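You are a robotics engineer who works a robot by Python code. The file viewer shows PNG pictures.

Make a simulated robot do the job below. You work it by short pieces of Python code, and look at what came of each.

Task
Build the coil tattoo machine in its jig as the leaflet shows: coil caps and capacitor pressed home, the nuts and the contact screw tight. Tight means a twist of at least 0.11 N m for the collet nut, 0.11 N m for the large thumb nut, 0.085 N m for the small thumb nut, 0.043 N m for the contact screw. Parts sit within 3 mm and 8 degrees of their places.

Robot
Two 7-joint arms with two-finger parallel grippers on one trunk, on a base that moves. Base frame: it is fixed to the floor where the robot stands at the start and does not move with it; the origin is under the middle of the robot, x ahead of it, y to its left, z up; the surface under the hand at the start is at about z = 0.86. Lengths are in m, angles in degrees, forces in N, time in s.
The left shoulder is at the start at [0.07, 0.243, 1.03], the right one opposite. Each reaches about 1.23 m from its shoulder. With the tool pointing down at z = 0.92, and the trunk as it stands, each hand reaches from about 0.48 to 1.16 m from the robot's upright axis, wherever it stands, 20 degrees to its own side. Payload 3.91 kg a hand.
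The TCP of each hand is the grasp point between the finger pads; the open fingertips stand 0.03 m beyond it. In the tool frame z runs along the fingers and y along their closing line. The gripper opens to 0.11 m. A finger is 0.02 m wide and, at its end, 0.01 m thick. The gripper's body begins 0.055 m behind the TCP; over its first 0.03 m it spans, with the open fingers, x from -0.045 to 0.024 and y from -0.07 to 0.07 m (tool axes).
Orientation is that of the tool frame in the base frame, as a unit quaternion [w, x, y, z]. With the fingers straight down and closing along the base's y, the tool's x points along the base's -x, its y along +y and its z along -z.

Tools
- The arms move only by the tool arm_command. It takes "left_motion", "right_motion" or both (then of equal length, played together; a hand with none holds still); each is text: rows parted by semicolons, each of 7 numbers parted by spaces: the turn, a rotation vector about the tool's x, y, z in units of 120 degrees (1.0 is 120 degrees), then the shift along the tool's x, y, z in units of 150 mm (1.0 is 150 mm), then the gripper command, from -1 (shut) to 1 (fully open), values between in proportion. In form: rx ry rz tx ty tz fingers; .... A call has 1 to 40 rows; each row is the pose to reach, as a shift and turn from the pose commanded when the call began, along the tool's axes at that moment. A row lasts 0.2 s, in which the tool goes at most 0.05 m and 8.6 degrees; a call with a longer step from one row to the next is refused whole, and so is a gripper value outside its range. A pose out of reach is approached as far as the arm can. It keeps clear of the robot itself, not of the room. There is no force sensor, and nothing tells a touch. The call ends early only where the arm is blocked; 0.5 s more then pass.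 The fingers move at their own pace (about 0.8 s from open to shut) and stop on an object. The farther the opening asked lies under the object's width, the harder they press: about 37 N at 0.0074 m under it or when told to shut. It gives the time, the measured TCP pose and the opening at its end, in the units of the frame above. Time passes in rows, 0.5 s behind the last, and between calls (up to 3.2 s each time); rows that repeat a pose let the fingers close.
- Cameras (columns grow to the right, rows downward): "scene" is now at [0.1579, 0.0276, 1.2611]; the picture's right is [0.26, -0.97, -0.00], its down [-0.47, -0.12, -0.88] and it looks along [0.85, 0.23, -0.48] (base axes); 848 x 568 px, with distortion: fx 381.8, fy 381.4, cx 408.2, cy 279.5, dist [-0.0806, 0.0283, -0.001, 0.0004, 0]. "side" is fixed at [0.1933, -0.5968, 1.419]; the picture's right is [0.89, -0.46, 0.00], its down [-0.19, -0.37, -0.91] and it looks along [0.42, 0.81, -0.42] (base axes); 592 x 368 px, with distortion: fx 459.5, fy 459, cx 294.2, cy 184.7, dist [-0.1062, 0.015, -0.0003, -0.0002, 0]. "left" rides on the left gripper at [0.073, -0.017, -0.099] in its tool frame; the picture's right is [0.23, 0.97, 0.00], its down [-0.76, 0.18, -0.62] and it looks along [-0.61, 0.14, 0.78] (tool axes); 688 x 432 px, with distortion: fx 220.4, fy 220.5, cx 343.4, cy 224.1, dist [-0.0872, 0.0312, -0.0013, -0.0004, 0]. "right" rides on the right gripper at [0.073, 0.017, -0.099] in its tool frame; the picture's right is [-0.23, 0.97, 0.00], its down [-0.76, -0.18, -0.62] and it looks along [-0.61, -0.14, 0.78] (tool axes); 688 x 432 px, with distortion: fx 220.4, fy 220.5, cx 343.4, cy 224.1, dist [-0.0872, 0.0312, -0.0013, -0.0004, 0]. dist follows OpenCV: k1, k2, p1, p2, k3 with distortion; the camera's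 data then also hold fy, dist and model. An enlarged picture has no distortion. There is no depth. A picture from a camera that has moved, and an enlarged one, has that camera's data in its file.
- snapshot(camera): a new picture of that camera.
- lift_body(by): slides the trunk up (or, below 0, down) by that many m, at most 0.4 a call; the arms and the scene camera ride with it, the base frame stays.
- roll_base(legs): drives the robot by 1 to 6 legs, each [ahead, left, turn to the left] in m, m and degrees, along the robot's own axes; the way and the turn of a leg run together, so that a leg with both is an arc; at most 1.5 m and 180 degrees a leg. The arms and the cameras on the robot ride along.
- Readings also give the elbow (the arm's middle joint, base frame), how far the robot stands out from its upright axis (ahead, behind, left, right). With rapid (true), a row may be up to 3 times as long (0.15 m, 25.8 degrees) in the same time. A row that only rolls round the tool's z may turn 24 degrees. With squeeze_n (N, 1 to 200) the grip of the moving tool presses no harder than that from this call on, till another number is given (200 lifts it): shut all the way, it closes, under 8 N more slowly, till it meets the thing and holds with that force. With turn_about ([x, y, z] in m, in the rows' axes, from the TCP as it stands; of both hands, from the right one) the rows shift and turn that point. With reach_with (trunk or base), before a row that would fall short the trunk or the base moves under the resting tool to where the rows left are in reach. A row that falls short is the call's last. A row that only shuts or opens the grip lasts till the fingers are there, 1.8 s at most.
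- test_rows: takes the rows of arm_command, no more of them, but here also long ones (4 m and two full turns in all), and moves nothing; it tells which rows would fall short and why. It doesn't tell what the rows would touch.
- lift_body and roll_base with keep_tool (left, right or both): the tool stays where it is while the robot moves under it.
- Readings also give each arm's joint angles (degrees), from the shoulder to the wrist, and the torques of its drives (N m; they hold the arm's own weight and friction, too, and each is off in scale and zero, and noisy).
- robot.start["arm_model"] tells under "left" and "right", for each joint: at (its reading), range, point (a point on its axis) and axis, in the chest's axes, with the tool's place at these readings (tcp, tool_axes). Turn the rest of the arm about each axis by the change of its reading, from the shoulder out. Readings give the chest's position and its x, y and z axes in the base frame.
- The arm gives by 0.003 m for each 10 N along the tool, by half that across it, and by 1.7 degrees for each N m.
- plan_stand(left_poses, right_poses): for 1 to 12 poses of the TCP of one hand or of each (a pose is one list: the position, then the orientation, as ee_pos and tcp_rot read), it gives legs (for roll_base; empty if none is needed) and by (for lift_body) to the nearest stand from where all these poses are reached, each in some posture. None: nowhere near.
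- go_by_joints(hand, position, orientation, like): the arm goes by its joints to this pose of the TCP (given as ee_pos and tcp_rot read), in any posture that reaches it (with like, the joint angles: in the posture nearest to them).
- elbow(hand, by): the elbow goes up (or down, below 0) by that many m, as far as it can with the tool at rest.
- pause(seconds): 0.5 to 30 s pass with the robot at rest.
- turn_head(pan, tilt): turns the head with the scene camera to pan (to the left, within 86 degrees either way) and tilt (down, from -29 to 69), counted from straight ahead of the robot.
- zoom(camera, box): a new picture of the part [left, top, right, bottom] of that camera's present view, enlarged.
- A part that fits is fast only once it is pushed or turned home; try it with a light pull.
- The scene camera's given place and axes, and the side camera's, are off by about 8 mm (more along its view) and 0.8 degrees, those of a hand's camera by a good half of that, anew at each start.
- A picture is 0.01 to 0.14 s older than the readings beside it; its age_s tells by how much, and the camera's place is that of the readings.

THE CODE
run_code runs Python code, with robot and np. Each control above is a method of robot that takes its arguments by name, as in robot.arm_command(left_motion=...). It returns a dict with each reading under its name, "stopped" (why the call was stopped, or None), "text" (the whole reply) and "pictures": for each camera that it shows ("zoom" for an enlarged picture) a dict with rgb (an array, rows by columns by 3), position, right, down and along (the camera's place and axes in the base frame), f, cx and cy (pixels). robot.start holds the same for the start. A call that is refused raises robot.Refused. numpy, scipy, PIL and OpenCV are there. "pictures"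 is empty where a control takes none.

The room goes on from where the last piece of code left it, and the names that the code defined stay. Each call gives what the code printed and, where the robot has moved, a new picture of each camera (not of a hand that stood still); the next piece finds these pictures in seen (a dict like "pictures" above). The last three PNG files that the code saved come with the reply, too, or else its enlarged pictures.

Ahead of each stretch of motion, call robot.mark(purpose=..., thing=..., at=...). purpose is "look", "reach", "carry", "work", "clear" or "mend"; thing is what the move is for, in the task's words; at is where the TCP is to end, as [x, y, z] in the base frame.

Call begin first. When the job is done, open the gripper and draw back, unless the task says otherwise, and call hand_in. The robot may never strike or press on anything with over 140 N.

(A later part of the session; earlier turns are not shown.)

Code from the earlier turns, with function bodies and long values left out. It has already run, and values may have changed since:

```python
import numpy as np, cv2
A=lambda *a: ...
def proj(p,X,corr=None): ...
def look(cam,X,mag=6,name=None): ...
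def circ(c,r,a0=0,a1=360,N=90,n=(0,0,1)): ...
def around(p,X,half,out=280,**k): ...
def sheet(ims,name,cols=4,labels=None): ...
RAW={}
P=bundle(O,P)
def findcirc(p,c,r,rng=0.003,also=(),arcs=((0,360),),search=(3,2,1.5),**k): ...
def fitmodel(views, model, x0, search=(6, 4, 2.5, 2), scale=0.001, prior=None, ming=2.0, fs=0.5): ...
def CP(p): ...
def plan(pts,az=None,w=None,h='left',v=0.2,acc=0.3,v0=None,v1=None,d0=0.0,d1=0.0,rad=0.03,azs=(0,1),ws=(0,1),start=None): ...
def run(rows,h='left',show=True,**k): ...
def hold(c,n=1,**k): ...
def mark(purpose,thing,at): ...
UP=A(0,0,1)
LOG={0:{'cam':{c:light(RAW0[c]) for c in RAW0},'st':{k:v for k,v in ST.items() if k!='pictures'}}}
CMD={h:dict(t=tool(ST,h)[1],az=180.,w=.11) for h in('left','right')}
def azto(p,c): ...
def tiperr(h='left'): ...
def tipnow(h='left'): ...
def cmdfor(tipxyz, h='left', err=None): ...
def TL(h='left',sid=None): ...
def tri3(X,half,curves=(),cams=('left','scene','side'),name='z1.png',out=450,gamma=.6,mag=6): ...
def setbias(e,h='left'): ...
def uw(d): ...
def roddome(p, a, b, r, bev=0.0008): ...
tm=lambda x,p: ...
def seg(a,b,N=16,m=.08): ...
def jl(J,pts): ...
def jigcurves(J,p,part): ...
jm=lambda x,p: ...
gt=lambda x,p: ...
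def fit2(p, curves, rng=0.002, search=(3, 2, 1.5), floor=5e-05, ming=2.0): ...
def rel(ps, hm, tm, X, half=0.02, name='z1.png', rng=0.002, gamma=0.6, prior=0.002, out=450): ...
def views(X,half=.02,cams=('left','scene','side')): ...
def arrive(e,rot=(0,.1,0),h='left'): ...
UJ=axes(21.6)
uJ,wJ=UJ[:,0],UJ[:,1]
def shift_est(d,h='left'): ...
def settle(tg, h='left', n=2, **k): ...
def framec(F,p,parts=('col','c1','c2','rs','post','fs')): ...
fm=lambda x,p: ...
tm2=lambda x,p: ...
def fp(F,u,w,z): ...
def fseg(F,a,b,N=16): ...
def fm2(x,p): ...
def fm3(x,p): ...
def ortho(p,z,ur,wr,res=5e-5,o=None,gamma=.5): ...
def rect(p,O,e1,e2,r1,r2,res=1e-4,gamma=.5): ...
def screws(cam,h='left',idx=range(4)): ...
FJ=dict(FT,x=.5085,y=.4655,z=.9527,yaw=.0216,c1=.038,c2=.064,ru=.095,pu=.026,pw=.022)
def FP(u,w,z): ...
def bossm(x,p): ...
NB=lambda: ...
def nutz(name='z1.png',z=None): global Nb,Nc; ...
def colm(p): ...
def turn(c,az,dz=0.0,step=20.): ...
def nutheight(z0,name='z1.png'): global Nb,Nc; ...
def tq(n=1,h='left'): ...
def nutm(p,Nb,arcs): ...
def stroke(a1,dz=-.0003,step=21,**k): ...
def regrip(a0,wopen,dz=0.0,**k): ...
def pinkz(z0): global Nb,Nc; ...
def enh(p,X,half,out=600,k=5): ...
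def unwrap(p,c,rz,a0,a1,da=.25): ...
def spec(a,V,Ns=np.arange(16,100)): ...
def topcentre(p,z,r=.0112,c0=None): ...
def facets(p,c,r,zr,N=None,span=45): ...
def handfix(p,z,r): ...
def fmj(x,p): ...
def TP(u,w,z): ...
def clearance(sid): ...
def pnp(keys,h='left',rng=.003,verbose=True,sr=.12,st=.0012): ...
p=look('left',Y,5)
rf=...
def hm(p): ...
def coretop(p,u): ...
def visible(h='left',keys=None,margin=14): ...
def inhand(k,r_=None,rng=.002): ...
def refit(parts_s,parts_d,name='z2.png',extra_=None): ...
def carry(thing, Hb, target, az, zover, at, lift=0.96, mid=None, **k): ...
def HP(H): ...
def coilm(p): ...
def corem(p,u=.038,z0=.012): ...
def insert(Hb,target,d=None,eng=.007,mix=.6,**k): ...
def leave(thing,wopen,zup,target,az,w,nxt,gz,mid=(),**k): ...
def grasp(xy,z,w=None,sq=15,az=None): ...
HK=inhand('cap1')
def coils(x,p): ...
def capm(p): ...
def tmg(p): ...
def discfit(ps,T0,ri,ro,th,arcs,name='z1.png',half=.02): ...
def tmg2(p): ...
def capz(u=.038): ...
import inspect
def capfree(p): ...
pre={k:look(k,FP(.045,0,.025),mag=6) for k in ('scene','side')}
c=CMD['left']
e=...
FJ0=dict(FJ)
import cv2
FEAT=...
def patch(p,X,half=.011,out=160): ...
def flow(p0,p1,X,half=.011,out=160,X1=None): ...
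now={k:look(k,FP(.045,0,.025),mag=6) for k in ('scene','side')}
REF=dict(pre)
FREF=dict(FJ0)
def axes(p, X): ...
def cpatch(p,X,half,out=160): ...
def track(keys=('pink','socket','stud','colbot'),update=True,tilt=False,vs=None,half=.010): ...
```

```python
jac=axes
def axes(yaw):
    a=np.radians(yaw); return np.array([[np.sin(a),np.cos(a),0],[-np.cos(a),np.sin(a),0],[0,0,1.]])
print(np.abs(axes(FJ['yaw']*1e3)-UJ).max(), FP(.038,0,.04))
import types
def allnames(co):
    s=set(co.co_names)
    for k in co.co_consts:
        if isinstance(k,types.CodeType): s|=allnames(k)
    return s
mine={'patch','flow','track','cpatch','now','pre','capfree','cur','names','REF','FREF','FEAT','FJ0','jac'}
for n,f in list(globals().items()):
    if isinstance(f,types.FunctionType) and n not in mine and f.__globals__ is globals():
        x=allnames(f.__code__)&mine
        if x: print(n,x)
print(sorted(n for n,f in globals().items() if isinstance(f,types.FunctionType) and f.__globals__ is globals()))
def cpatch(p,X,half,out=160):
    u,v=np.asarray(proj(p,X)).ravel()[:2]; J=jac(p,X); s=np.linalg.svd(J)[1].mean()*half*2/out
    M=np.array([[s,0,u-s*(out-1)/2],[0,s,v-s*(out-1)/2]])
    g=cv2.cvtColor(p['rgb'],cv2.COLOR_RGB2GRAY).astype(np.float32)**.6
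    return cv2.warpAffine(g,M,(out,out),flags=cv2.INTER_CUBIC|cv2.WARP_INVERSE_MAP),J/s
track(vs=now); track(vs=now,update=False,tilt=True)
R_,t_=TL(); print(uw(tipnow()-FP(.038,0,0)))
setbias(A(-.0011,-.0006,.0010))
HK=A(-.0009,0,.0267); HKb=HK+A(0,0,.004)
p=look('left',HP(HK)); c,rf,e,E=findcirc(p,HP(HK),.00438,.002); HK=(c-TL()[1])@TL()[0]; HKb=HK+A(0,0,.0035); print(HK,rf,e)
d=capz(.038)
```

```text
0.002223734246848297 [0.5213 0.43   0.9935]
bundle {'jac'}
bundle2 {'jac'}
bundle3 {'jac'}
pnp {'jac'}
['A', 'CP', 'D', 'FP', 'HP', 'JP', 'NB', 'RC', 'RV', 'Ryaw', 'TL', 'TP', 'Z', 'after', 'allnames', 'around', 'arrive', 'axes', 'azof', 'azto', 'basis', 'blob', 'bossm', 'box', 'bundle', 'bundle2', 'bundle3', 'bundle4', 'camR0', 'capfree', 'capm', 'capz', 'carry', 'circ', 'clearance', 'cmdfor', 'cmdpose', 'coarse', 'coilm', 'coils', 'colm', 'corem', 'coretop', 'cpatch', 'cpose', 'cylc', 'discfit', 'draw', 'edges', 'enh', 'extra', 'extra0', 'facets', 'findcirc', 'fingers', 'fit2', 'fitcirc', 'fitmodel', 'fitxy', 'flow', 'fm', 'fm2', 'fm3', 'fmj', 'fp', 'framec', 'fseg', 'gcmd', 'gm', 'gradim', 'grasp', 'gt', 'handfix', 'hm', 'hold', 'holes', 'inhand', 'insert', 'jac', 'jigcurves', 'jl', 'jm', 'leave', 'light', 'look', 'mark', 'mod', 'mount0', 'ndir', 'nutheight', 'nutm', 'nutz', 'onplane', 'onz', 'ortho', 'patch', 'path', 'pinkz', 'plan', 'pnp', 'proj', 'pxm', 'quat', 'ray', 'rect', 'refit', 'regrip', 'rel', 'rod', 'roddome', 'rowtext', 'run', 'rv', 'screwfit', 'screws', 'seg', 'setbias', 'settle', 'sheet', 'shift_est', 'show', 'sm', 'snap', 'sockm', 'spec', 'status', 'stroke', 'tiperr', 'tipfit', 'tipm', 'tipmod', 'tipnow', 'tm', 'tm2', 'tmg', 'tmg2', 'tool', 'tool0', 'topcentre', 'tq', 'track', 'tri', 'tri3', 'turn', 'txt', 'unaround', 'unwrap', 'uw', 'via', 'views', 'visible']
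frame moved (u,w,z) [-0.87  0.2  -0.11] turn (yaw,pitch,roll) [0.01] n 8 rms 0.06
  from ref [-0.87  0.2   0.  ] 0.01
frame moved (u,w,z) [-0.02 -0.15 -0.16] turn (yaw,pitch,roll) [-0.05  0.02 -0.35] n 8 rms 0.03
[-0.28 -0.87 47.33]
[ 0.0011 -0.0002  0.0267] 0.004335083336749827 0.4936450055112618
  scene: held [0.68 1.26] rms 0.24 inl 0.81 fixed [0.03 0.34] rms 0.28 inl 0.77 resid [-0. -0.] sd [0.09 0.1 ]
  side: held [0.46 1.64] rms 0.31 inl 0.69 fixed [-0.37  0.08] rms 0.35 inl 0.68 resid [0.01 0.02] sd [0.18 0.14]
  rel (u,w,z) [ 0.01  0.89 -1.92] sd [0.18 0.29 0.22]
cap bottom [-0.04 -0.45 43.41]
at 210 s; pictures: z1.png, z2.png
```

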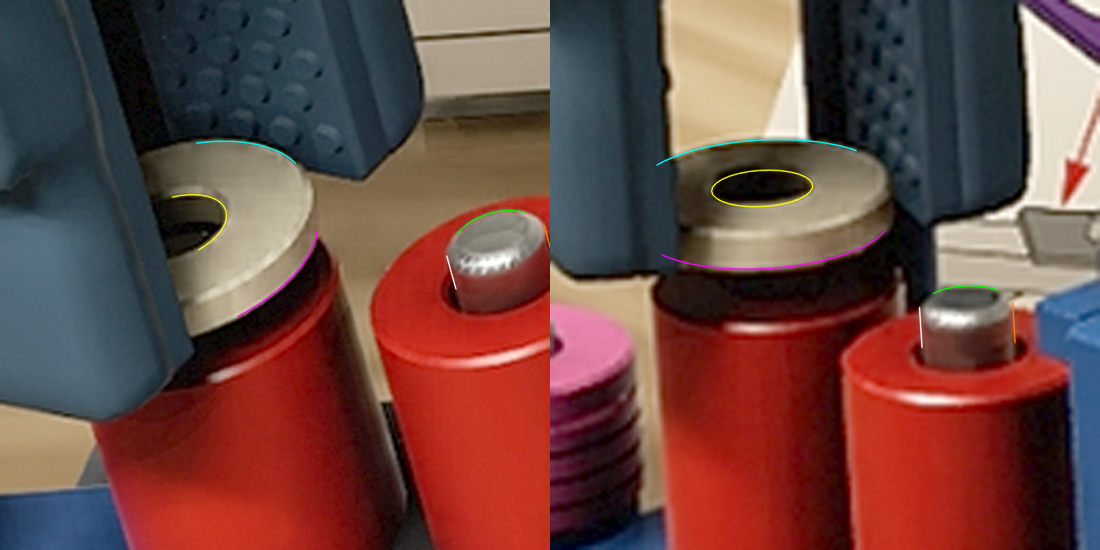

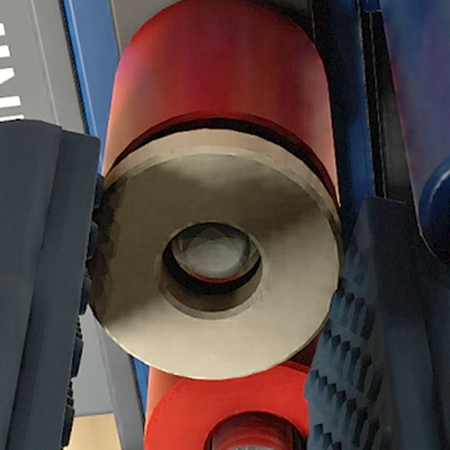

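```python
def putcap(u,z=.0386):
    shift_est(FP(u,0,z)-HP(HKb))
def caph(u=.038,name='z1.png'):
    putcap(u); d=rel(views(FP(.045,0,.042),.025,('scene','side')),capm,tmg,FP(.045,0,.04),.024,rng=.002,gamma=.6,prior=.002,out=450,name=name)
    shift_est(d); print('   => cap bottom',uw(HP(HKb)-FP(u,0,0)),'tip err',uw(tiperr()))
c=CMD['left']; t1=c['t']+wJ*.0003
mark('work','coil cap',t1-UP*.005)
rows=hold(dict(c,t=t1),1)+plan([t1-UP*.0105],start=dict(c,t=t1),v=.012,acc=.1)
r=run(rows); caph(name='z1.png')
r=run(plan([t1-UP*.0150],v=.012,acc=.1)); caph(name='z2.png')
r=run(plan([t1-UP*.0205],v=.012,acc=.1)); caph(name='z3.png')
```

```text
#87 t=211.8 left cmd [ 521.6  430.  1017.5] az 91.0 read-cmd [-0.7 -0.3  7.9] [-0.08  0.24  0.01] cam-cmd [-1.2 -1.2  7. ] [-0.11  0.09 -0.08] w 0.021 stopped None
   q [95.5, 84.5, -88.1, 132.9, 95.3, -94.9, -40.3] tq [8.44, -2.75, 9.33, 0.25, -0.44, -0.02, 0.15] chest z 1.1616 [130.0, -210.0]
  scene: held [0.17 0.08] rms 0.21 inl 0.85 fixed [0.19 0.33] rms 0.26 inl 0.79 resid [ 0.01 -0.03] sd [0.09 0.09]
  side: held [-0.29 -0.11] rms 0.30 inl 0.70 fixed [-0.2   0.13] rms 0.35 inl 0.67 resid [-0.06  0.05] sd [0.17 0.14]
  rel (u,w,z) [ 0.07 -0.07  0.35] sd [0.18 0.28 0.22]
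   => cap bottom [ 0.07 -0.07 38.95] tip err [ 0.28 -0.27  5.12]
#88 t=212.6 left cmd [ 521.6  430.  1013. ] az 91.0 read-cmd [-0.7 -0.3 12.3] [0.08 0.08 0.01] cam-cmd [-1.2 -1.2 11.5] [-0.07  0.01 -0.06] w 0.021 stopped None
   q [95.4, 84.5, -88.1, 132.9, 95.2, -94.9, -40.4] tq [3.27, -2.87, 4.78, 0.88, -0.45, 0.18, 0.17] chest z 1.1613 [130.0, -210.0]
  scene: held [0.02 0.11] rms 0.23 inl 0.82 fixed [0.02 0.35] rms 0.24 inl 0.81 resid [ 0.   -0.02] sd [0.09 0.09]
  side: held [-0.32 -0.1 ] rms 0.28 inl 0.72 fixed [-0.27  0.13] rms 0.34 inl 0.68 resid [-0.05  0.04] sd [0.16 0.14]
  rel (u,w,z) [ 0.08 -0.05  0.33] sd [0.18 0.27 0.21]
   => cap bottom [ 0.08 -0.05 38.93] tip err [ 0.29 -0.25  9.6 ]
#89 t=213.5 left cmd [ 521.6  430.  1007.5] az 91.0 read-cmd [-0.6 -0.3 15.1] [-0.08 -0.24  0.17] cam-cmd [-1.  -0.6 15.4] [-0.12 -0.33  0.11] w 0.0211 stopped None
   q [95.1, 84.7, -88.1, 133.0, 94.8, -94.4, -40.4] tq [0.33, -1.5, 1.83, 0.84, -0.57, -0.15, 0.15] chest z 1.1622 [130.0, -210.0]
  scene: held [0.04 0.1 ] rms 0.22 inl 0.84 fixed [0.06 0.33] rms 0.27 inl 0.78 resid [ 0.   -0.02] sd [0.09 0.09]
  side: held [-0.28 -0.12] rms 0.30 inl 0.69 fixed [-0.17  0.13] rms 0.39 inl 0.63 resid [-0.05  0.04] sd [0.18 0.16]
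  rel (u,w,z) [ 0.09 -0.13  0.37] sd [0.19 0.3  0.23]
   => cap bottom [ 0.09 -0.13 38.97] tip err [ 0.3  -0.33 15.14]
at 214 s; pictures: scene, left, side, z1.png, z2.png, z3.png
```

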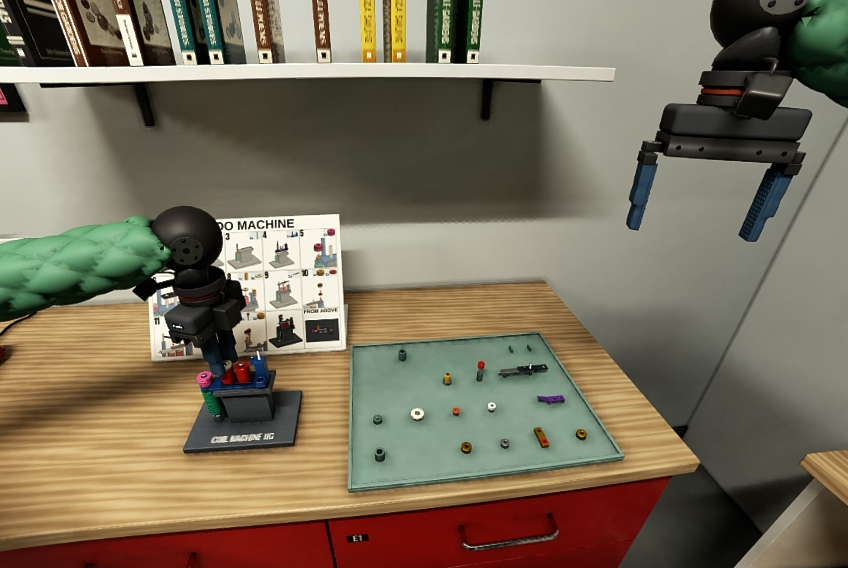

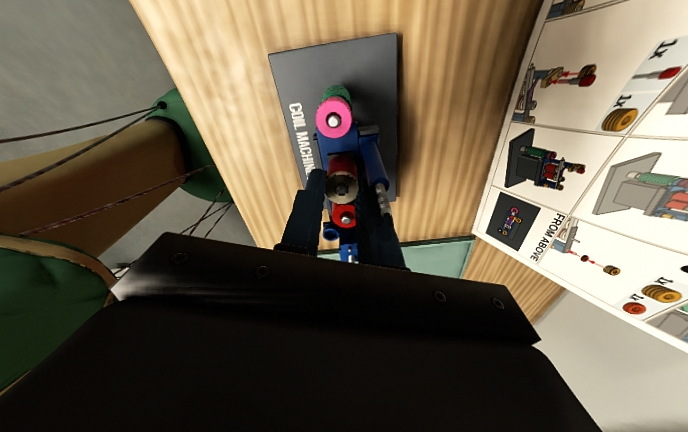

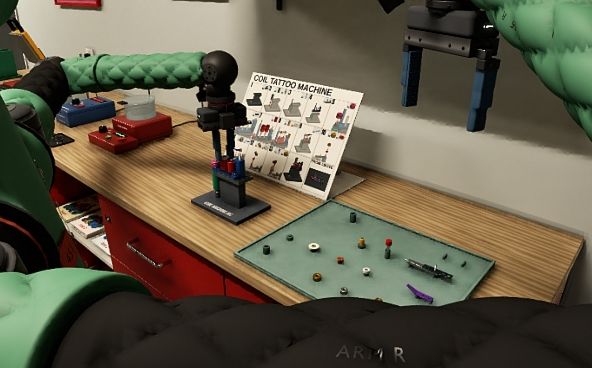

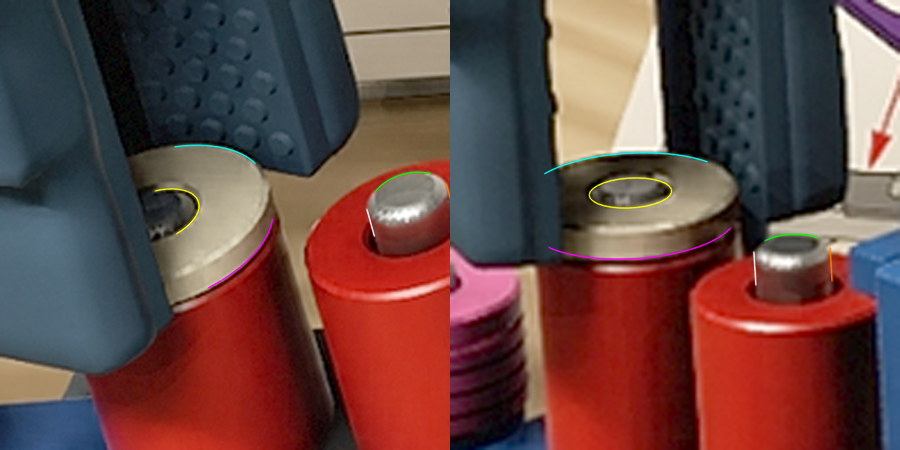

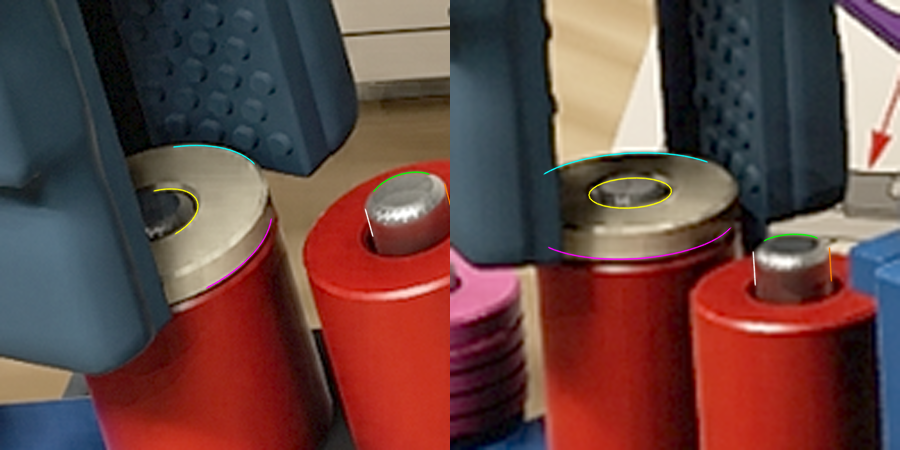

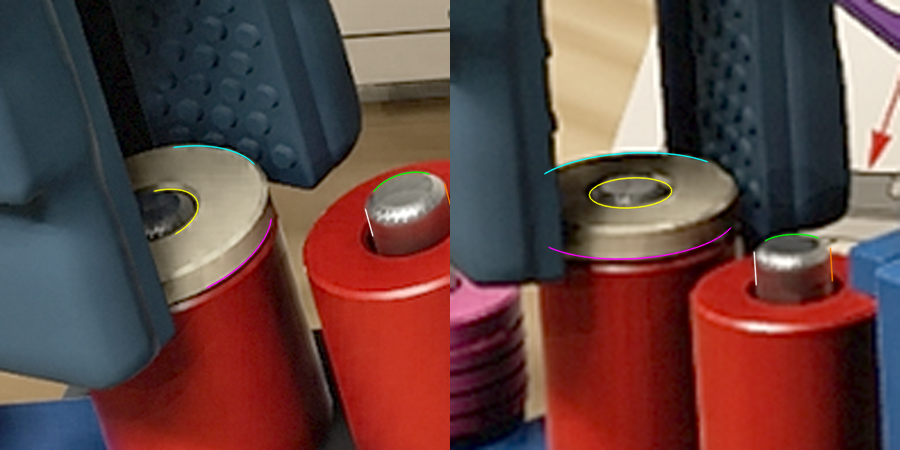

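```python
HK=HK-A(0,0,.0021); HKb=HK+A(0,0,.0035)
t1=CMD['left']['t'].copy()
mark('work','coil cap',t1+UP*.015)
r=run(plan([t1+UP*.0125],v=.025,acc=.15)); caph(name='z1.png'); track(update=False,tilt=True)
r=run(hold(dict(CMD['left'],t=t1+UP*.0135),1)); caph(name='z2.png'); track(update=False,tilt=True)
```

```text
#90 t=214.5 left cmd [ 521.6  430.  1020. ] az 91.0 read-cmd [-0.5 -0.3  2.7] [-0.16 -0.16  0.09] cam-cmd [-1.3 -1.3  2.5] [-0.23 -0.08  0.17] w 0.021 stopped None
   q [95.1, 84.6, -87.7, 133.2, 95.0, -94.7, -40.1] tq [13.49, -3.13, 14.0, 0.86, 0.04, -0.21, 0.22] chest z 1.1597 [130.0, -210.0]
  scene: held [0.11 0.12] rms 0.21 inl 0.85 fixed [0.17 0.37] rms 0.27 inl 0.78 resid [ 0.   -0.01] sd [0.09 0.09]
  side: held [-0.24 -0.19] rms 0.29 inl 0.71 fixed [-0.16  0.11] rms 0.36 inl 0.66 resid [-0.03  0.02] sd [0.18 0.15]
  rel (u,w,z) [ 0.04 -0.07  0.37] sd [0.18 0.29 0.22]
   => cap bottom [ 0.04 -0.07 38.97] tip err [ 0.24 -0.27  0.54]
frame moved (u,w,z) [ 0.18 -0.04 -0.15] turn (yaw,pitch,roll) [-0.06  0.03 -0.21] n 7 rms 0.05
#91 t=215.0 left cmd [ 521.6  430.  1021. ] az 91.0 read-cmd [-1.2  0.7  2.3] [-0.08 -0.08  0.09] cam-cmd [-0.9 -0.3  2.4] [-0.21  0.05  0.05] w 0.021 stopped None
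   q [95.2, 84.7, -87.6, 133.2, 95.2, -94.9, -40.1] tq [13.74, -1.87, 14.21, 0.68, 0.13, -0.51, 0.16] chest z 1.16 [130.0, -210.0]
  scene: held [-0.58 -0.45] rms 0.25 inl 0.80 fixed [0.08 0.35] rms 0.26 inl 0.79 resid [ 0.03 -0.17] sd [0.09 0.09]
  side: held [-0.93 -1.09] rms 0.26 inl 0.74 fixed [-0.35 -0.73] rms 0.39 inl 0.62 resid [-0.3   0.42] sd [0.16 0.16]
  rel (u,w,z) [-0.68  0.26  0.59] sd [0.18 0.27 0.22]
   => cap bottom [-0.68  0.26 39.19] tip err [-0.47  0.06 -0.24]
frame moved (u,w,z) [ 0.13 -0.14 -0.21] turn (yaw,pitch,roll) [-0.04 -0.02 -0.32] n 7 rms 0.03
at 215 s; pictures: scene, side, z1.png, z2.png
```

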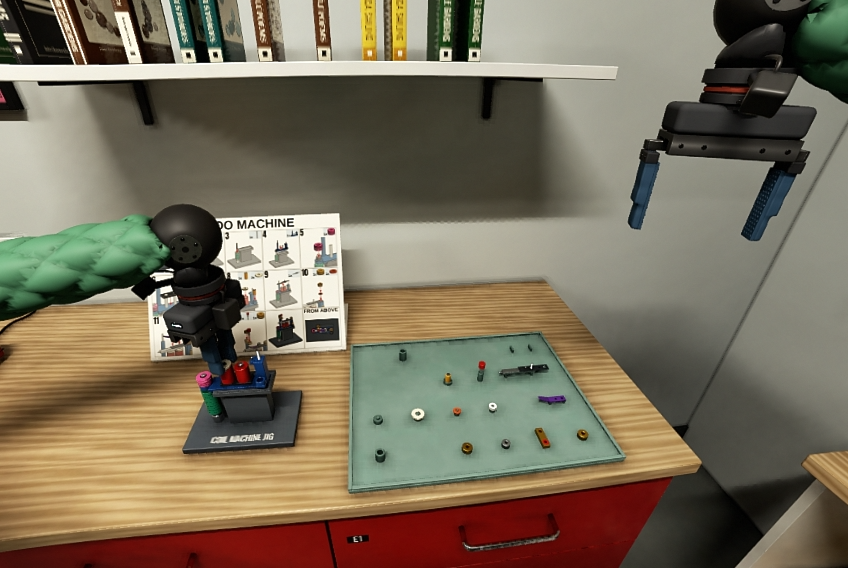

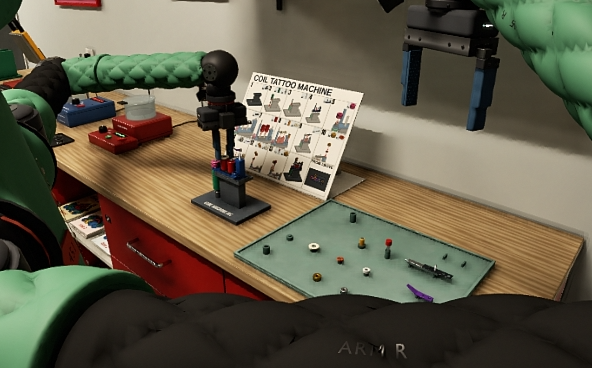

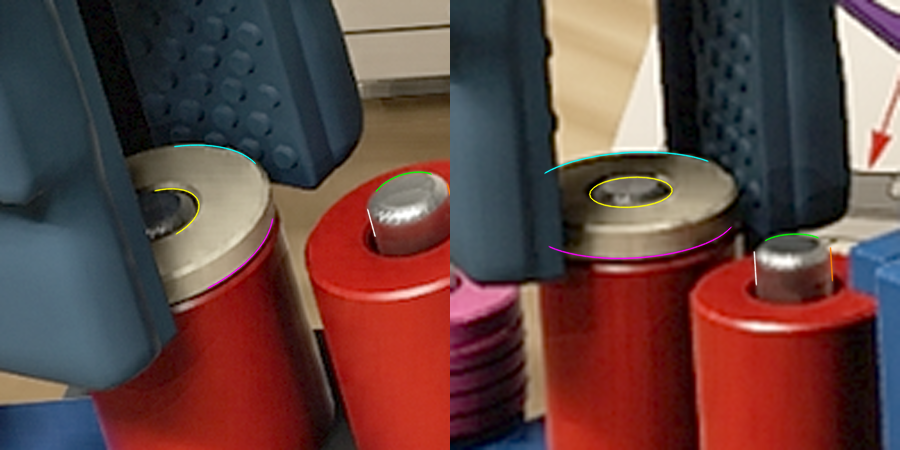

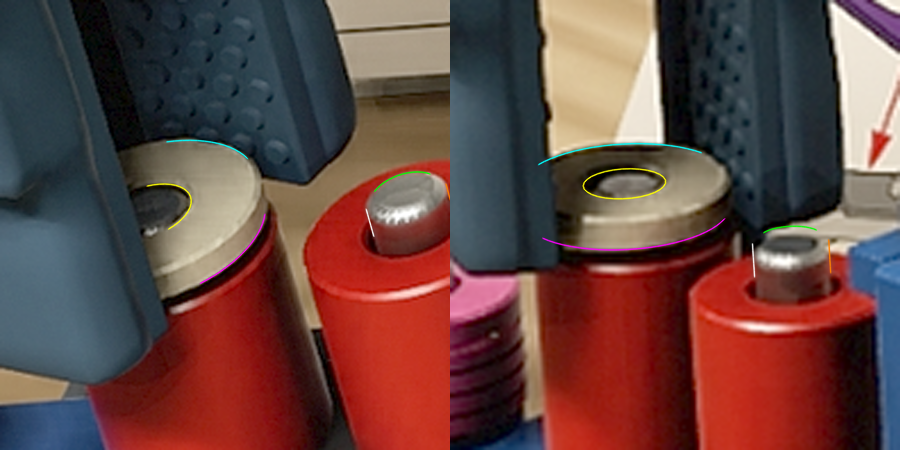

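```python
print(type(RAW), list(RAW.keys()) if isinstance(RAW,dict) else len(RAW))
print([k for k in LOG[84].keys()])
def capfit(ps,F,u=.038,z0=.039,name='z1.png'):
    def m(x,p):
        B=fp(F,u+x[0],x[1],x[2]); T=B+UP*.0035; az=azto(p,T)
        if p['cam']=='scene': return [circ(T,.00438,az+20,az+170,20),circ(T+UP*.0003,.011,az+105,az+160,14),circ(B+UP*.0003,.011,az+15,az+75,16)]
        return [circ(T,.00438,N=30),circ(T+UP*.0003,.011,az+130,az+235,20),circ(B+UP*.0003,.011,az-55,az+70,24)]
    x,e=fitmodel(ps,m,[0,0,z0],search=(4,3,2,1.5),prior=[.002,.0005,.002]); print('cap',(x*1e3).round(2),e)
    sheet([around(p,fp(F,u+.004,0,.04),.016,600,curves=m(x,p),gamma=.6) for p in ps],name); return x
capfit(list(REF.values()),FREF,name='z1.png')
capfit(views(FP(.045,0,.042),.025,('scene','side')),FJ,z0=.0398,name='z2.png')
tri3(FP(.038,0,.042),.016,cams=('left',),name='z3.png',out=700)
```

```text
<class 'dict'> ['scene', 'right', 'left', 'side']
['cam', 'st', 'cmd']
cap [ 0.21 -0.54 39.08] [(0.16, 1.0), (0.15, 1.0)]
Traceback (most recent call last):
  File "code117", line 11, in <module>
    capfit(views(FP(.045,0,.042),.025,('scene','side')),FJ,z0=.0398,name='z2.png')
    ~~~~~~^^^^^^^^^^^^^^^^^^^^^^^^^^^^^^^^^^^^^^^^^^^^^^^^^^^^^^^^^^^^^^^^^^^^^^^^
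  File "code117", line 8, in capfit
    x,e=fitmodel(ps,m,[0,0,z0],search=(4,3,2,1.5),prior=[.002,.0005,.002]); print('cap',(x*1e3).round(2),e)
        ~~~~~~~~^^^^^^^^^^^^^^^^^^^^^^^^^^^^^^^^^^^^^^^^^^^^^^^^^^^^^^^^^^
  File "code117", line 5, in m
    B=fp(F,u+x[0],x[1],x[2]); T=B+UP*.0035; az=azto(p,T)
                                               ~~~~^^^^^
  File "code24", line 4, in azto
    def azto(p,c): C=CP(p); return np.degrees(np.arctan2(C[1]-c[1],C[0]-c[0]))
                     ~~^^^
TypeError: string indices must be integers, not 'str'
at 215 s; pictures: z1.png
```

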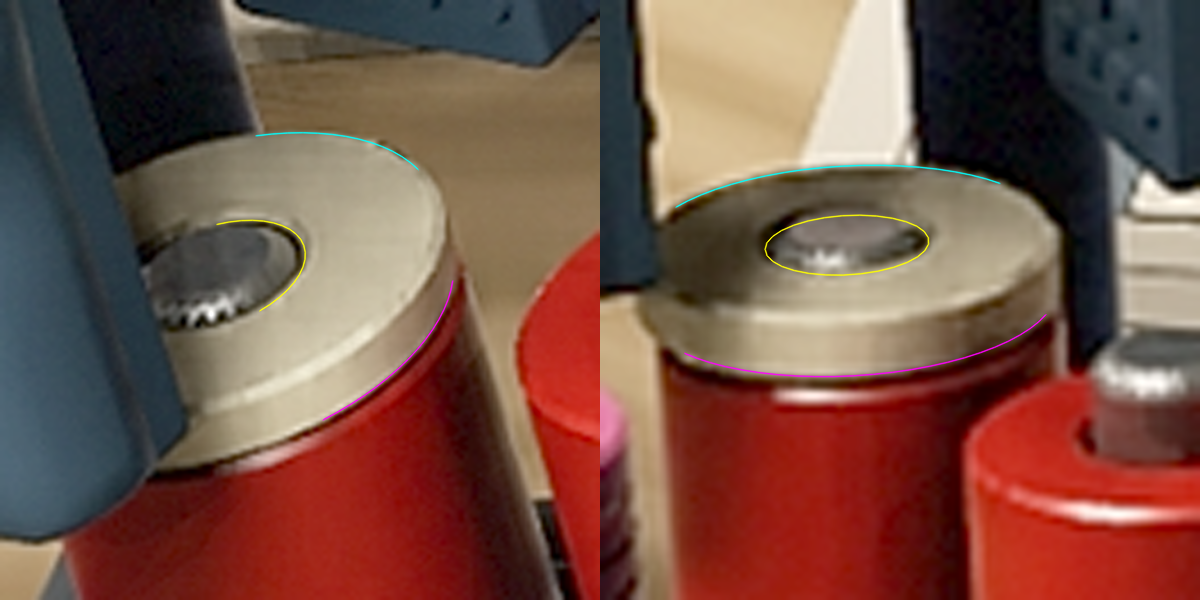

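```python
vs=views(FP(.045,0,.042),.025,('scene','side'))
capfit(list(vs.values()),FJ,z0=.0398,name='z2.png')
tri3(FP(.038,0,.042),.016,cams=('left',),name='z3.png',out=700)
for s in range(76,92):
    st=LOG[s]['st']; print(s,round(st.get('time',0),1) if 'time' in st else '',(A(LOG[s]['cmd']['left']['t'])*1e3).round(1),(A(st['left_ee_pos'])*1e3).round(1),st['left_joint torques'],st['left_grip_width'])
print(LOG[91]['st'].keys())
```

```text
cap [ 0.05 -1.15 40.13] [(0.17, 1.0), (0.17, 0.95)]
76  [ 522.5  431.2 1029.1] [ 519.7  431.6 1030.4] [15.07, -5.01, 15.56, 0.07, -0.03, -0.15, 0.22] 0.0213
77  [ 523.1  429.8 1020. ] [ 521.6  429.3 1021.9] [12.57, -5.02, 13.38, -0.04, -0.51, 0.72, 0.15] 0.0213
78  [ 522.3  429.8 1015.5] [ 521.3  429.5 1023. ] [8.19, -6.42, 9.04, 2.7, 0.61, 0.83, 0.22] 0.0213
79  [ 522.3  429.8 1023.3] [ 521.8  429.3 1024. ] [14.91, -5.36, 15.58, 0.29, -0.01, 0.32, 0.2] 0.0213
80  [ 522.2  430.1 1025.8] [ 521.6  429.4 1026.6] [14.53, -4.68, 15.03, 0.1, -0.15, -0.14, 0.24] 0.0213
81  [ 521.1  430.2 1021.6] [ 520.1  429.5 1023.3] [13.63, -4.38, 13.89, 1.8, 0.41, -0.18, 0.22] 0.0213
82  [ 521.6  430.4 1029.1] [ 520.9  428.3 1030.7] [14.63, -3.61, 14.93, -0.25, -0.09, -0.06, 0.12] 0.0114
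83  [ 521.8  429.9 1015.6] [ 522.   429.1 1027.6] [2.76, -3.16, 4.27, 1.68, 0.13, -0.4, 0.13] 0.0103
84  [ 521.8  429.9 1028.6] [ 522.3  429.1 1030.3] [15.0, -3.77, 15.36, -0.25, -0.02, -0.13, 0.23] 0.0273
85  [ 521.3  429.9 1024.8] [ 520.6  429.4 1027.6] [14.21, -3.73, 14.96, 0.38, -0.01, 0.06, 0.13] 0.0217
86  [ 521.3  429.9 1028. ] [ 519.6  429.3 1029.7] [14.78, -3.43, 15.26, 0.45, -0.1, -0.06, 0.21] 0.021
87  [ 521.6  430.  1017.5] [ 520.9  429.7 1025.4] [8.44, -2.75, 9.33, 0.25, -0.44, -0.02, 0.15] 0.021
88  [ 521.6  430.  1013. ] [ 520.9  429.7 1025.3] [3.27, -2.87, 4.78, 0.88, -0.45, 0.18, 0.17] 0.021
89  [ 521.6  430.  1007.5] [ 521.   429.7 1022.6] [0.33, -1.5, 1.83, 0.84, -0.57, -0.15, 0.15] 0.0211
90  [ 521.6  430.  1020. ] [ 521.1  429.7 1022.7] [13.49, -3.13, 14.0, 0.86, 0.04, -0.21, 0.22] 0.021
91  [ 521.6  430.  1021. ] [ 520.4  430.7 1023.3] [13.74, -1.87, 14.21, 0.68, 0.13, -0.51, 0.16] 0.021
dict_keys(['stopped', 'text', 'time_s', 'left_ee_pos', 'left_tcp_rot', 'left_grip_width', 'left_joint angles', 'left_joint torques', 'left_elbow', 'right_ee_pos', 'right_tcp_rot', 'right_grip_width', 'right_joint angles', 'right_joint torques', 'right_elbow', "left joints allow a turn about the tool's z of", 'trunk travel left (down, up)', 'robot x, y, heading', 'stands out', 'chest position', 'chest axes', 'head pan, tilt'])
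at 215 s; pictures: z2.png, z3.png
```

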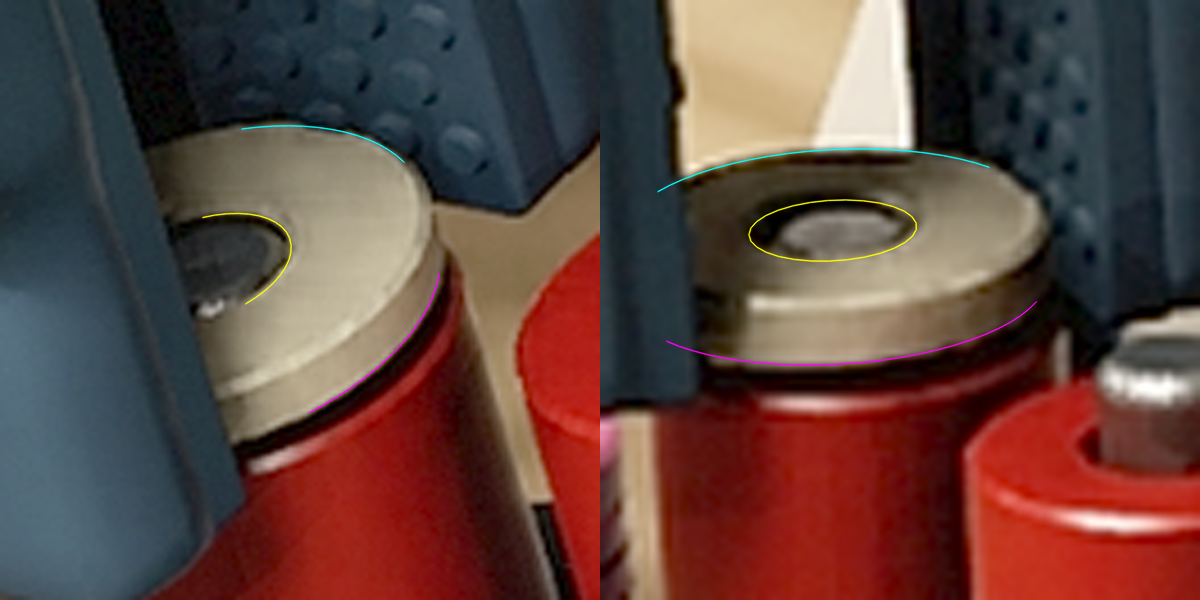

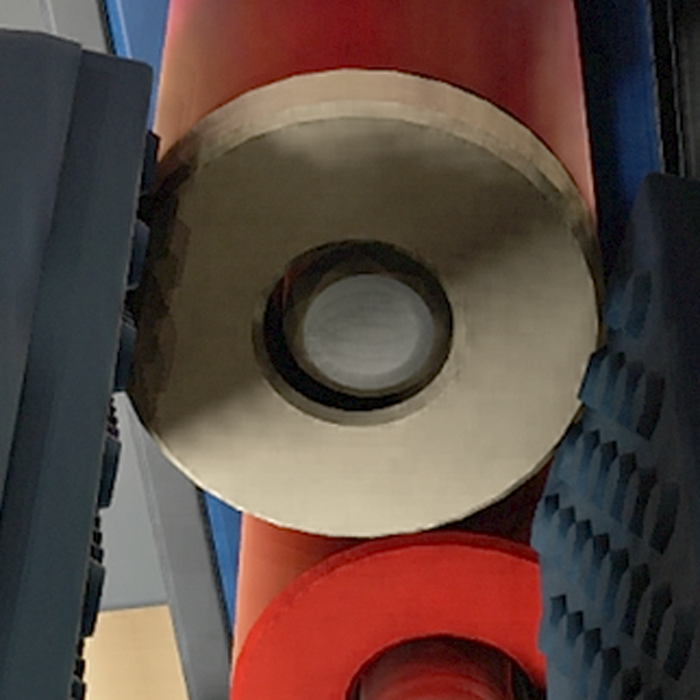

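```python
c=CMD['left']; t1=c['t']+UP*.0085+uJ*.0005+wJ*.0003
mark('mend','coil cap',t1)
rows=hold(c,1,w=.027); rows+=plan([t1],start=rows[-1],v=.03,acc=.2)
r=run(rows,squeeze_n=15)
vs=views(FP(.045,0,.042),.025,('scene','side'))
capfit(list(vs.values()),FJ,z0=.0395,name='z2.png'); track(update=False,tilt=True)
tri3(FP(.038,0,.042),.016,cams=('left',),name='z3.png',out=700)
```

```text
#92 t=216.4 left cmd [ 522.   429.7 1029.5] az 91.0 read-cmd [-2.2 -0.7  2.4] [-0.33  0.16  0.17] cam-cmd [-1.6  0.3  3.9] [-0.3   0.12  0.02] w 0.0269 stopped None
   q [95.6, 84.6, -86.9, 133.1, 96.2, -95.6, -40.1] tq [14.57, -3.17, 15.01, 0.09, -0.19, 0.01, 0.2] chest z 1.1601 [130.0, -210.0]
cap [ 0.65 -0.77 40.29] [(0.17, 1.0), (0.2, 1.0)]
frame moved (u,w,z) [-0.08 -0.1  -0.18] turn (yaw,pitch,roll) [-0.02  0.04 -0.3 ] n 7 rms 0.03
at 216 s; pictures: scene, left, side, z2.png, z3.png
```

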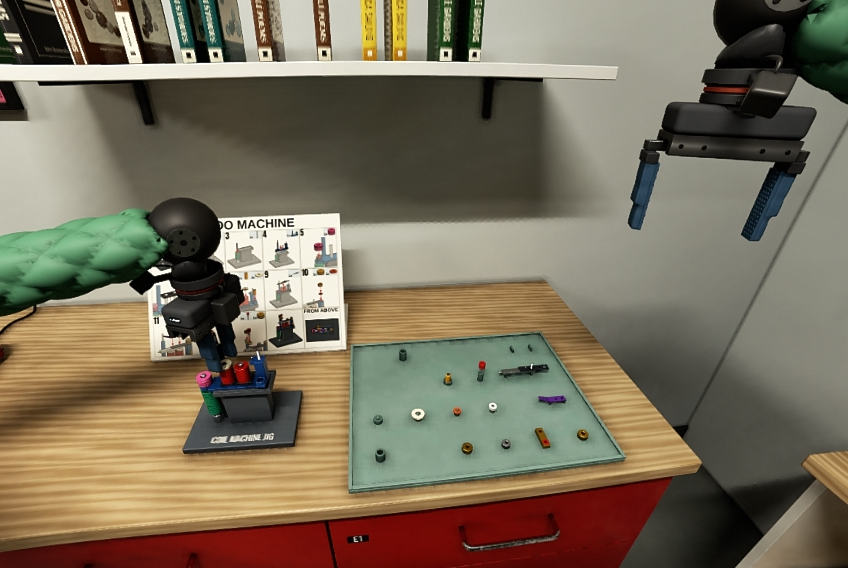

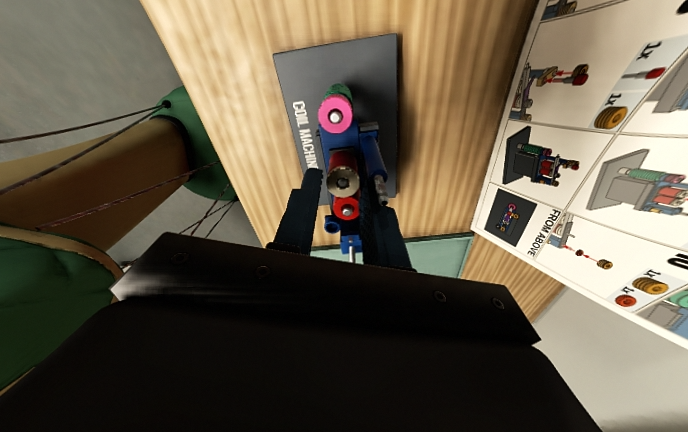

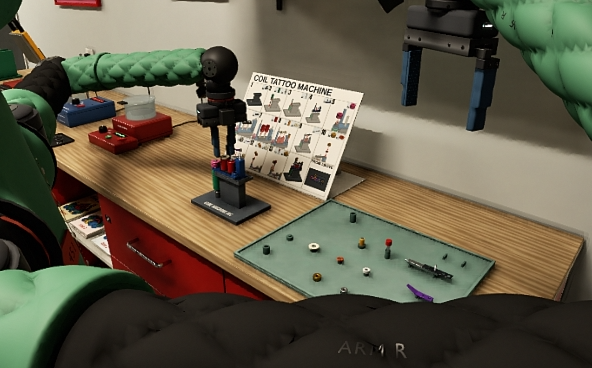

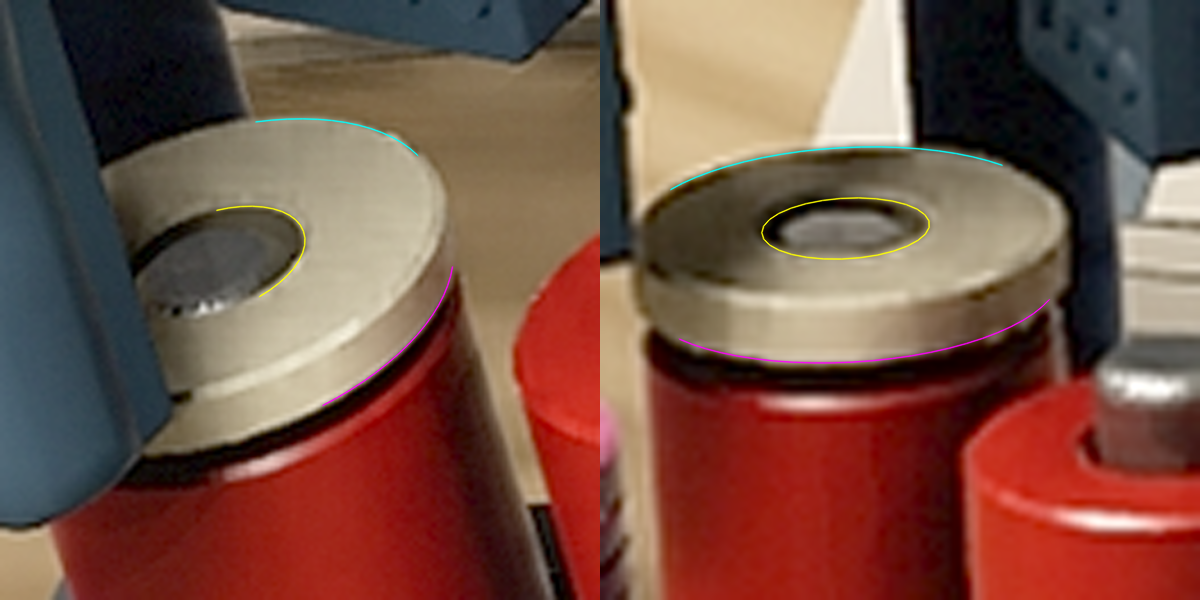

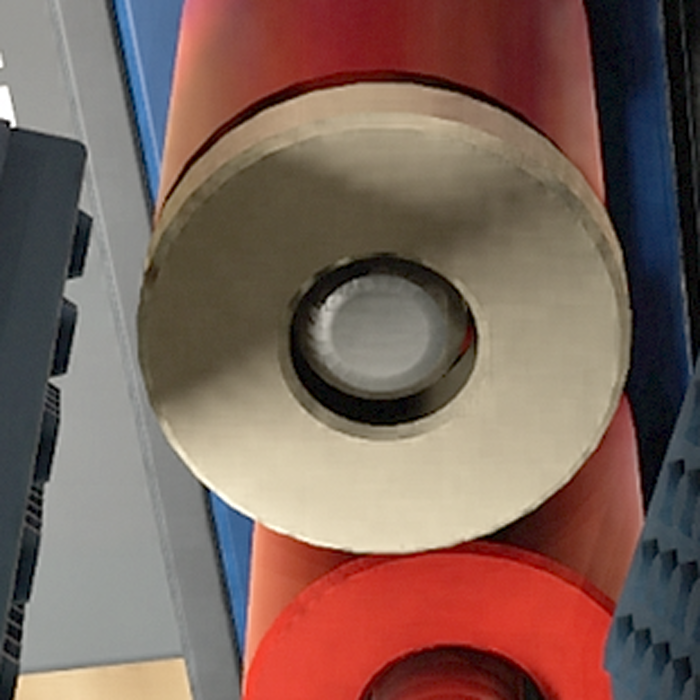

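```python
def seehand(X,r,rng=.003,z=None):
    p=look('left',X); c,rf,e,E=findcirc(p,X,r,rng); R_,t_=TL(); H=(c-t_)@R_; print('  in hand frame',(H*1e3).round(2),'r',round(rf*1e3,2),'e',round(e,2),' est-known',uw(c-X)); return c-X
setbias(A(-.0015,-.0002,.0018))
d=seehand(FP(.0384,0,.0437),.00438); shift_est(-d*A(1,1,0)); print('tip',uw(tipnow()-FP(.038,0,0)))
c=CMD['left']; t1=cmdfor(FP(.038,0,0)); t1[2]=c['t'][2]-.001; print((t1-c['t'])*1e3)
mark('work','coil cap',A(t1[0],t1[1],1.026))
rows=hold(dict(c,t=t1),1,w=.0105); rows+=plan([A(t1[0],t1[1],1.0175)],start=rows[-1],v=.015,acc=.1); rows+=hold(rows[-1],1)
rows+=plan([A(t1[0],t1[1],1.0285)],start=rows[-1],v=.025,acc=.15); rows+=hold(rows[-1],1,w=.027)
r=run(rows)
vs=views(FP(.045,0,.042),.025,('scene','side'))
capfit(list(vs.values()),FJ,z0=.0392,name='z2.png'); track(update=False,tilt=True)
tri3(FP(.038,0,.042),.016,cams=('left',),name='z3.png',out=700)
```

```text
in hand frame [ 1.35  0.67 34.13] r 4.36 e 0.08  est-known [-0.37 -0.04  0.  ]
tip [ 1.43 -1.1  47.83]
[ 0.5006  1.7336 -1.    ]
#93 t=219.1 left cmd [ 522.5  431.4 1028.5] az 91.0 read-cmd [ 0.5 -1.4  2.2] [-0.08  0.24  0.01] cam-cmd [-0.3 -0.8  1.1] [-0.04  0.23  0.14] w 0.027 stopped None
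   q [101.0, 84.3, -92.6, 132.8, 96.2, -95.4, -40.2] tq [15.19, -5.72, 15.4, 0.2, -0.07, -0.13, 0.16] chest z 1.1587 [130.0, -210.0]
cap [ 0.76 -0.53 39.08] [(0.13, 1.0), (0.23, 1.0)]
frame moved (u,w,z) [ 0.62  0.04 -0.  ] turn (yaw,pitch,roll) [-0.05  0.05  0.08] n 7 rms 0.07
at 219 s; pictures: scene, side, z2.png, z3.png
```

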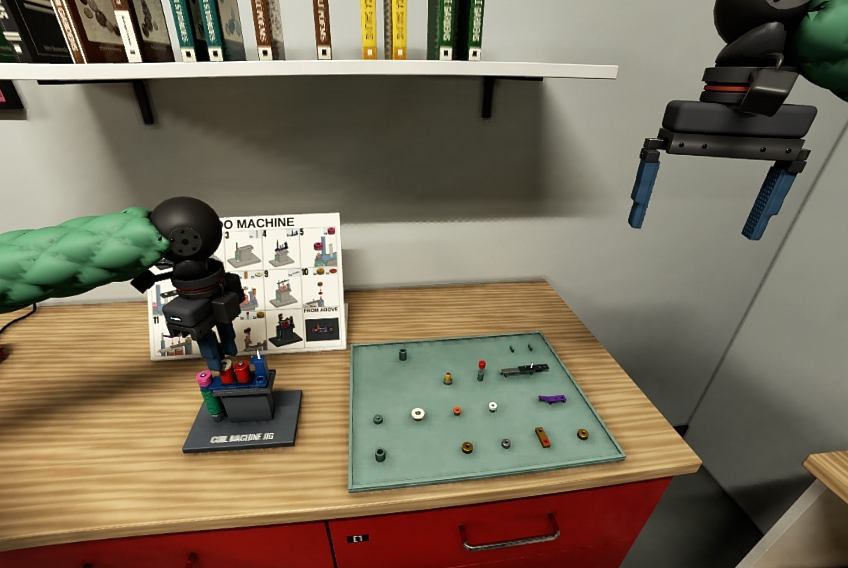

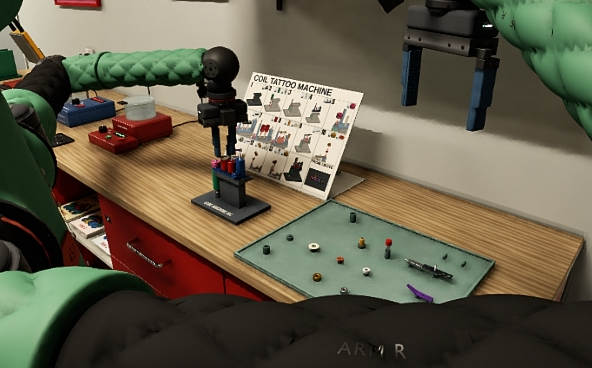

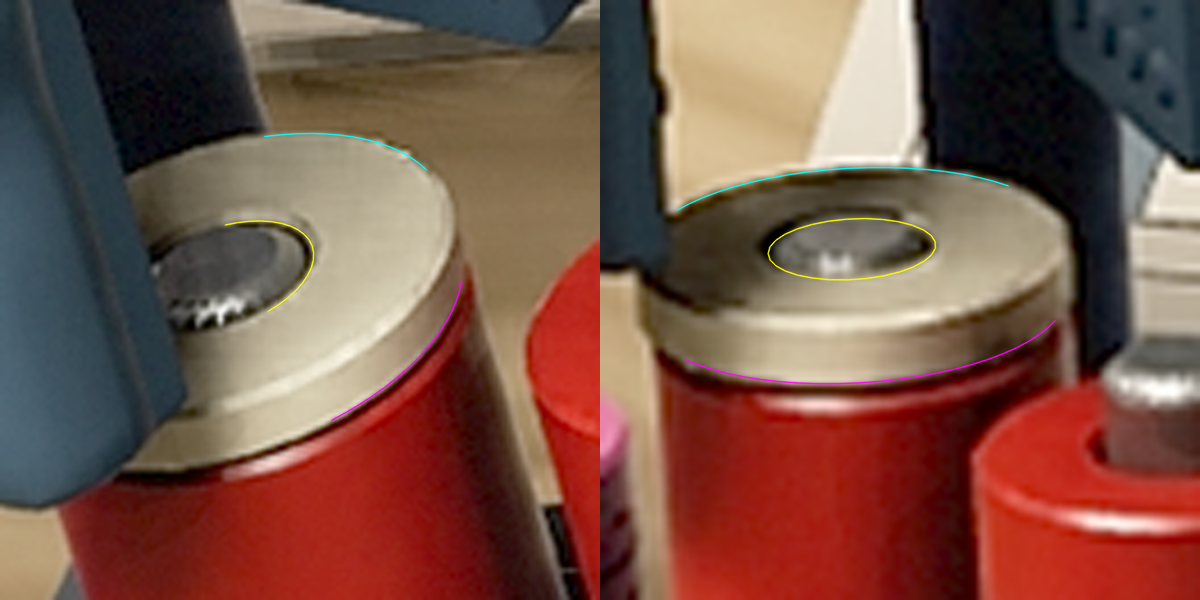

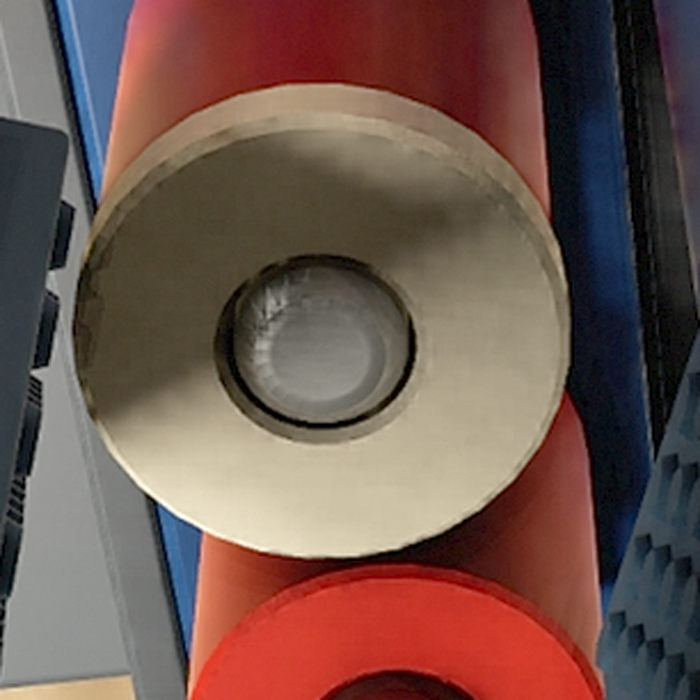

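```python
track()
setbias(A(-.0005,-.0008,.0012))
tg=P['cap2']+UP*.0025
r=leave('coil cap',None,FJ['z']+.080,tg,107.,.033,'second coil cap',P['cap2'][2]-.0027,mid=[FP(.125,-.004,.080)])
print(pnp(visible()))
print('tip-cap',(tipnow()-P['cap2'])*1e3)
tri3(P['cap2'],.025,curves=[circ(P['cap2'],.0044),circ(P['cap2'],.011)])
```

```text
frame moved (u,w,z) [ 0.64  0.03 -0.05] turn (yaw,pitch,roll) [-0.09] n 7 rms 0.07
  from ref [-0.22  0.23  0.  ] -0.08
(keys, h='left', rng=0.003, verbose=True, sr=0.12, st=0.0012)
16 [38,1,1004] [38,1,1019] [49,1,1031] [78,-1,1032] [117,-3,1030] [155,-6,1025] [193,-10,1019] [231,-13,1012] [269,-17,1004] [307,-20,994] [339,-23,973] [347,-24,938] [347,-24,912] [347,-24,896] [347,-24,885] [347,-24,879]
#94 t=223.3 left cmd [613.  134.4 909.1] az 107.0 read-cmd [-0.1  0.1  3.2] [ 0.12 -0.23  0.09] cam-cmd [-1.4  1.3  1.5] [ 0.02 -0.16  0.06] w 0.0337 stopped None
   q [91.4, 47.0, -98.0, 125.3, 86.0, -83.7, 5.6] tq [33.61, -0.29, 16.79, 2.53, 0.01, -0.08, 0.18] chest z 1.1598 [170.0, -160.0]
clear (np.float64(0.19874414384910508), np.float64(0.09015215796825755))
  pnp ['cap2'] moved [-0.1   0.29  0.42] sd [0.26 0.42 0.82] res 0.1
   #94 est left tip [611.77 134.38 881.65] tcp err [-1.35 -0.01  2.52] deg [ 0.06 -0.19  0.07] tip err [-1.25  0.03  2.52]
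None
tip-cap [0.0523 0.3253 2.9166]
at 223 s; pictures: scene, left, side, z1.png
```

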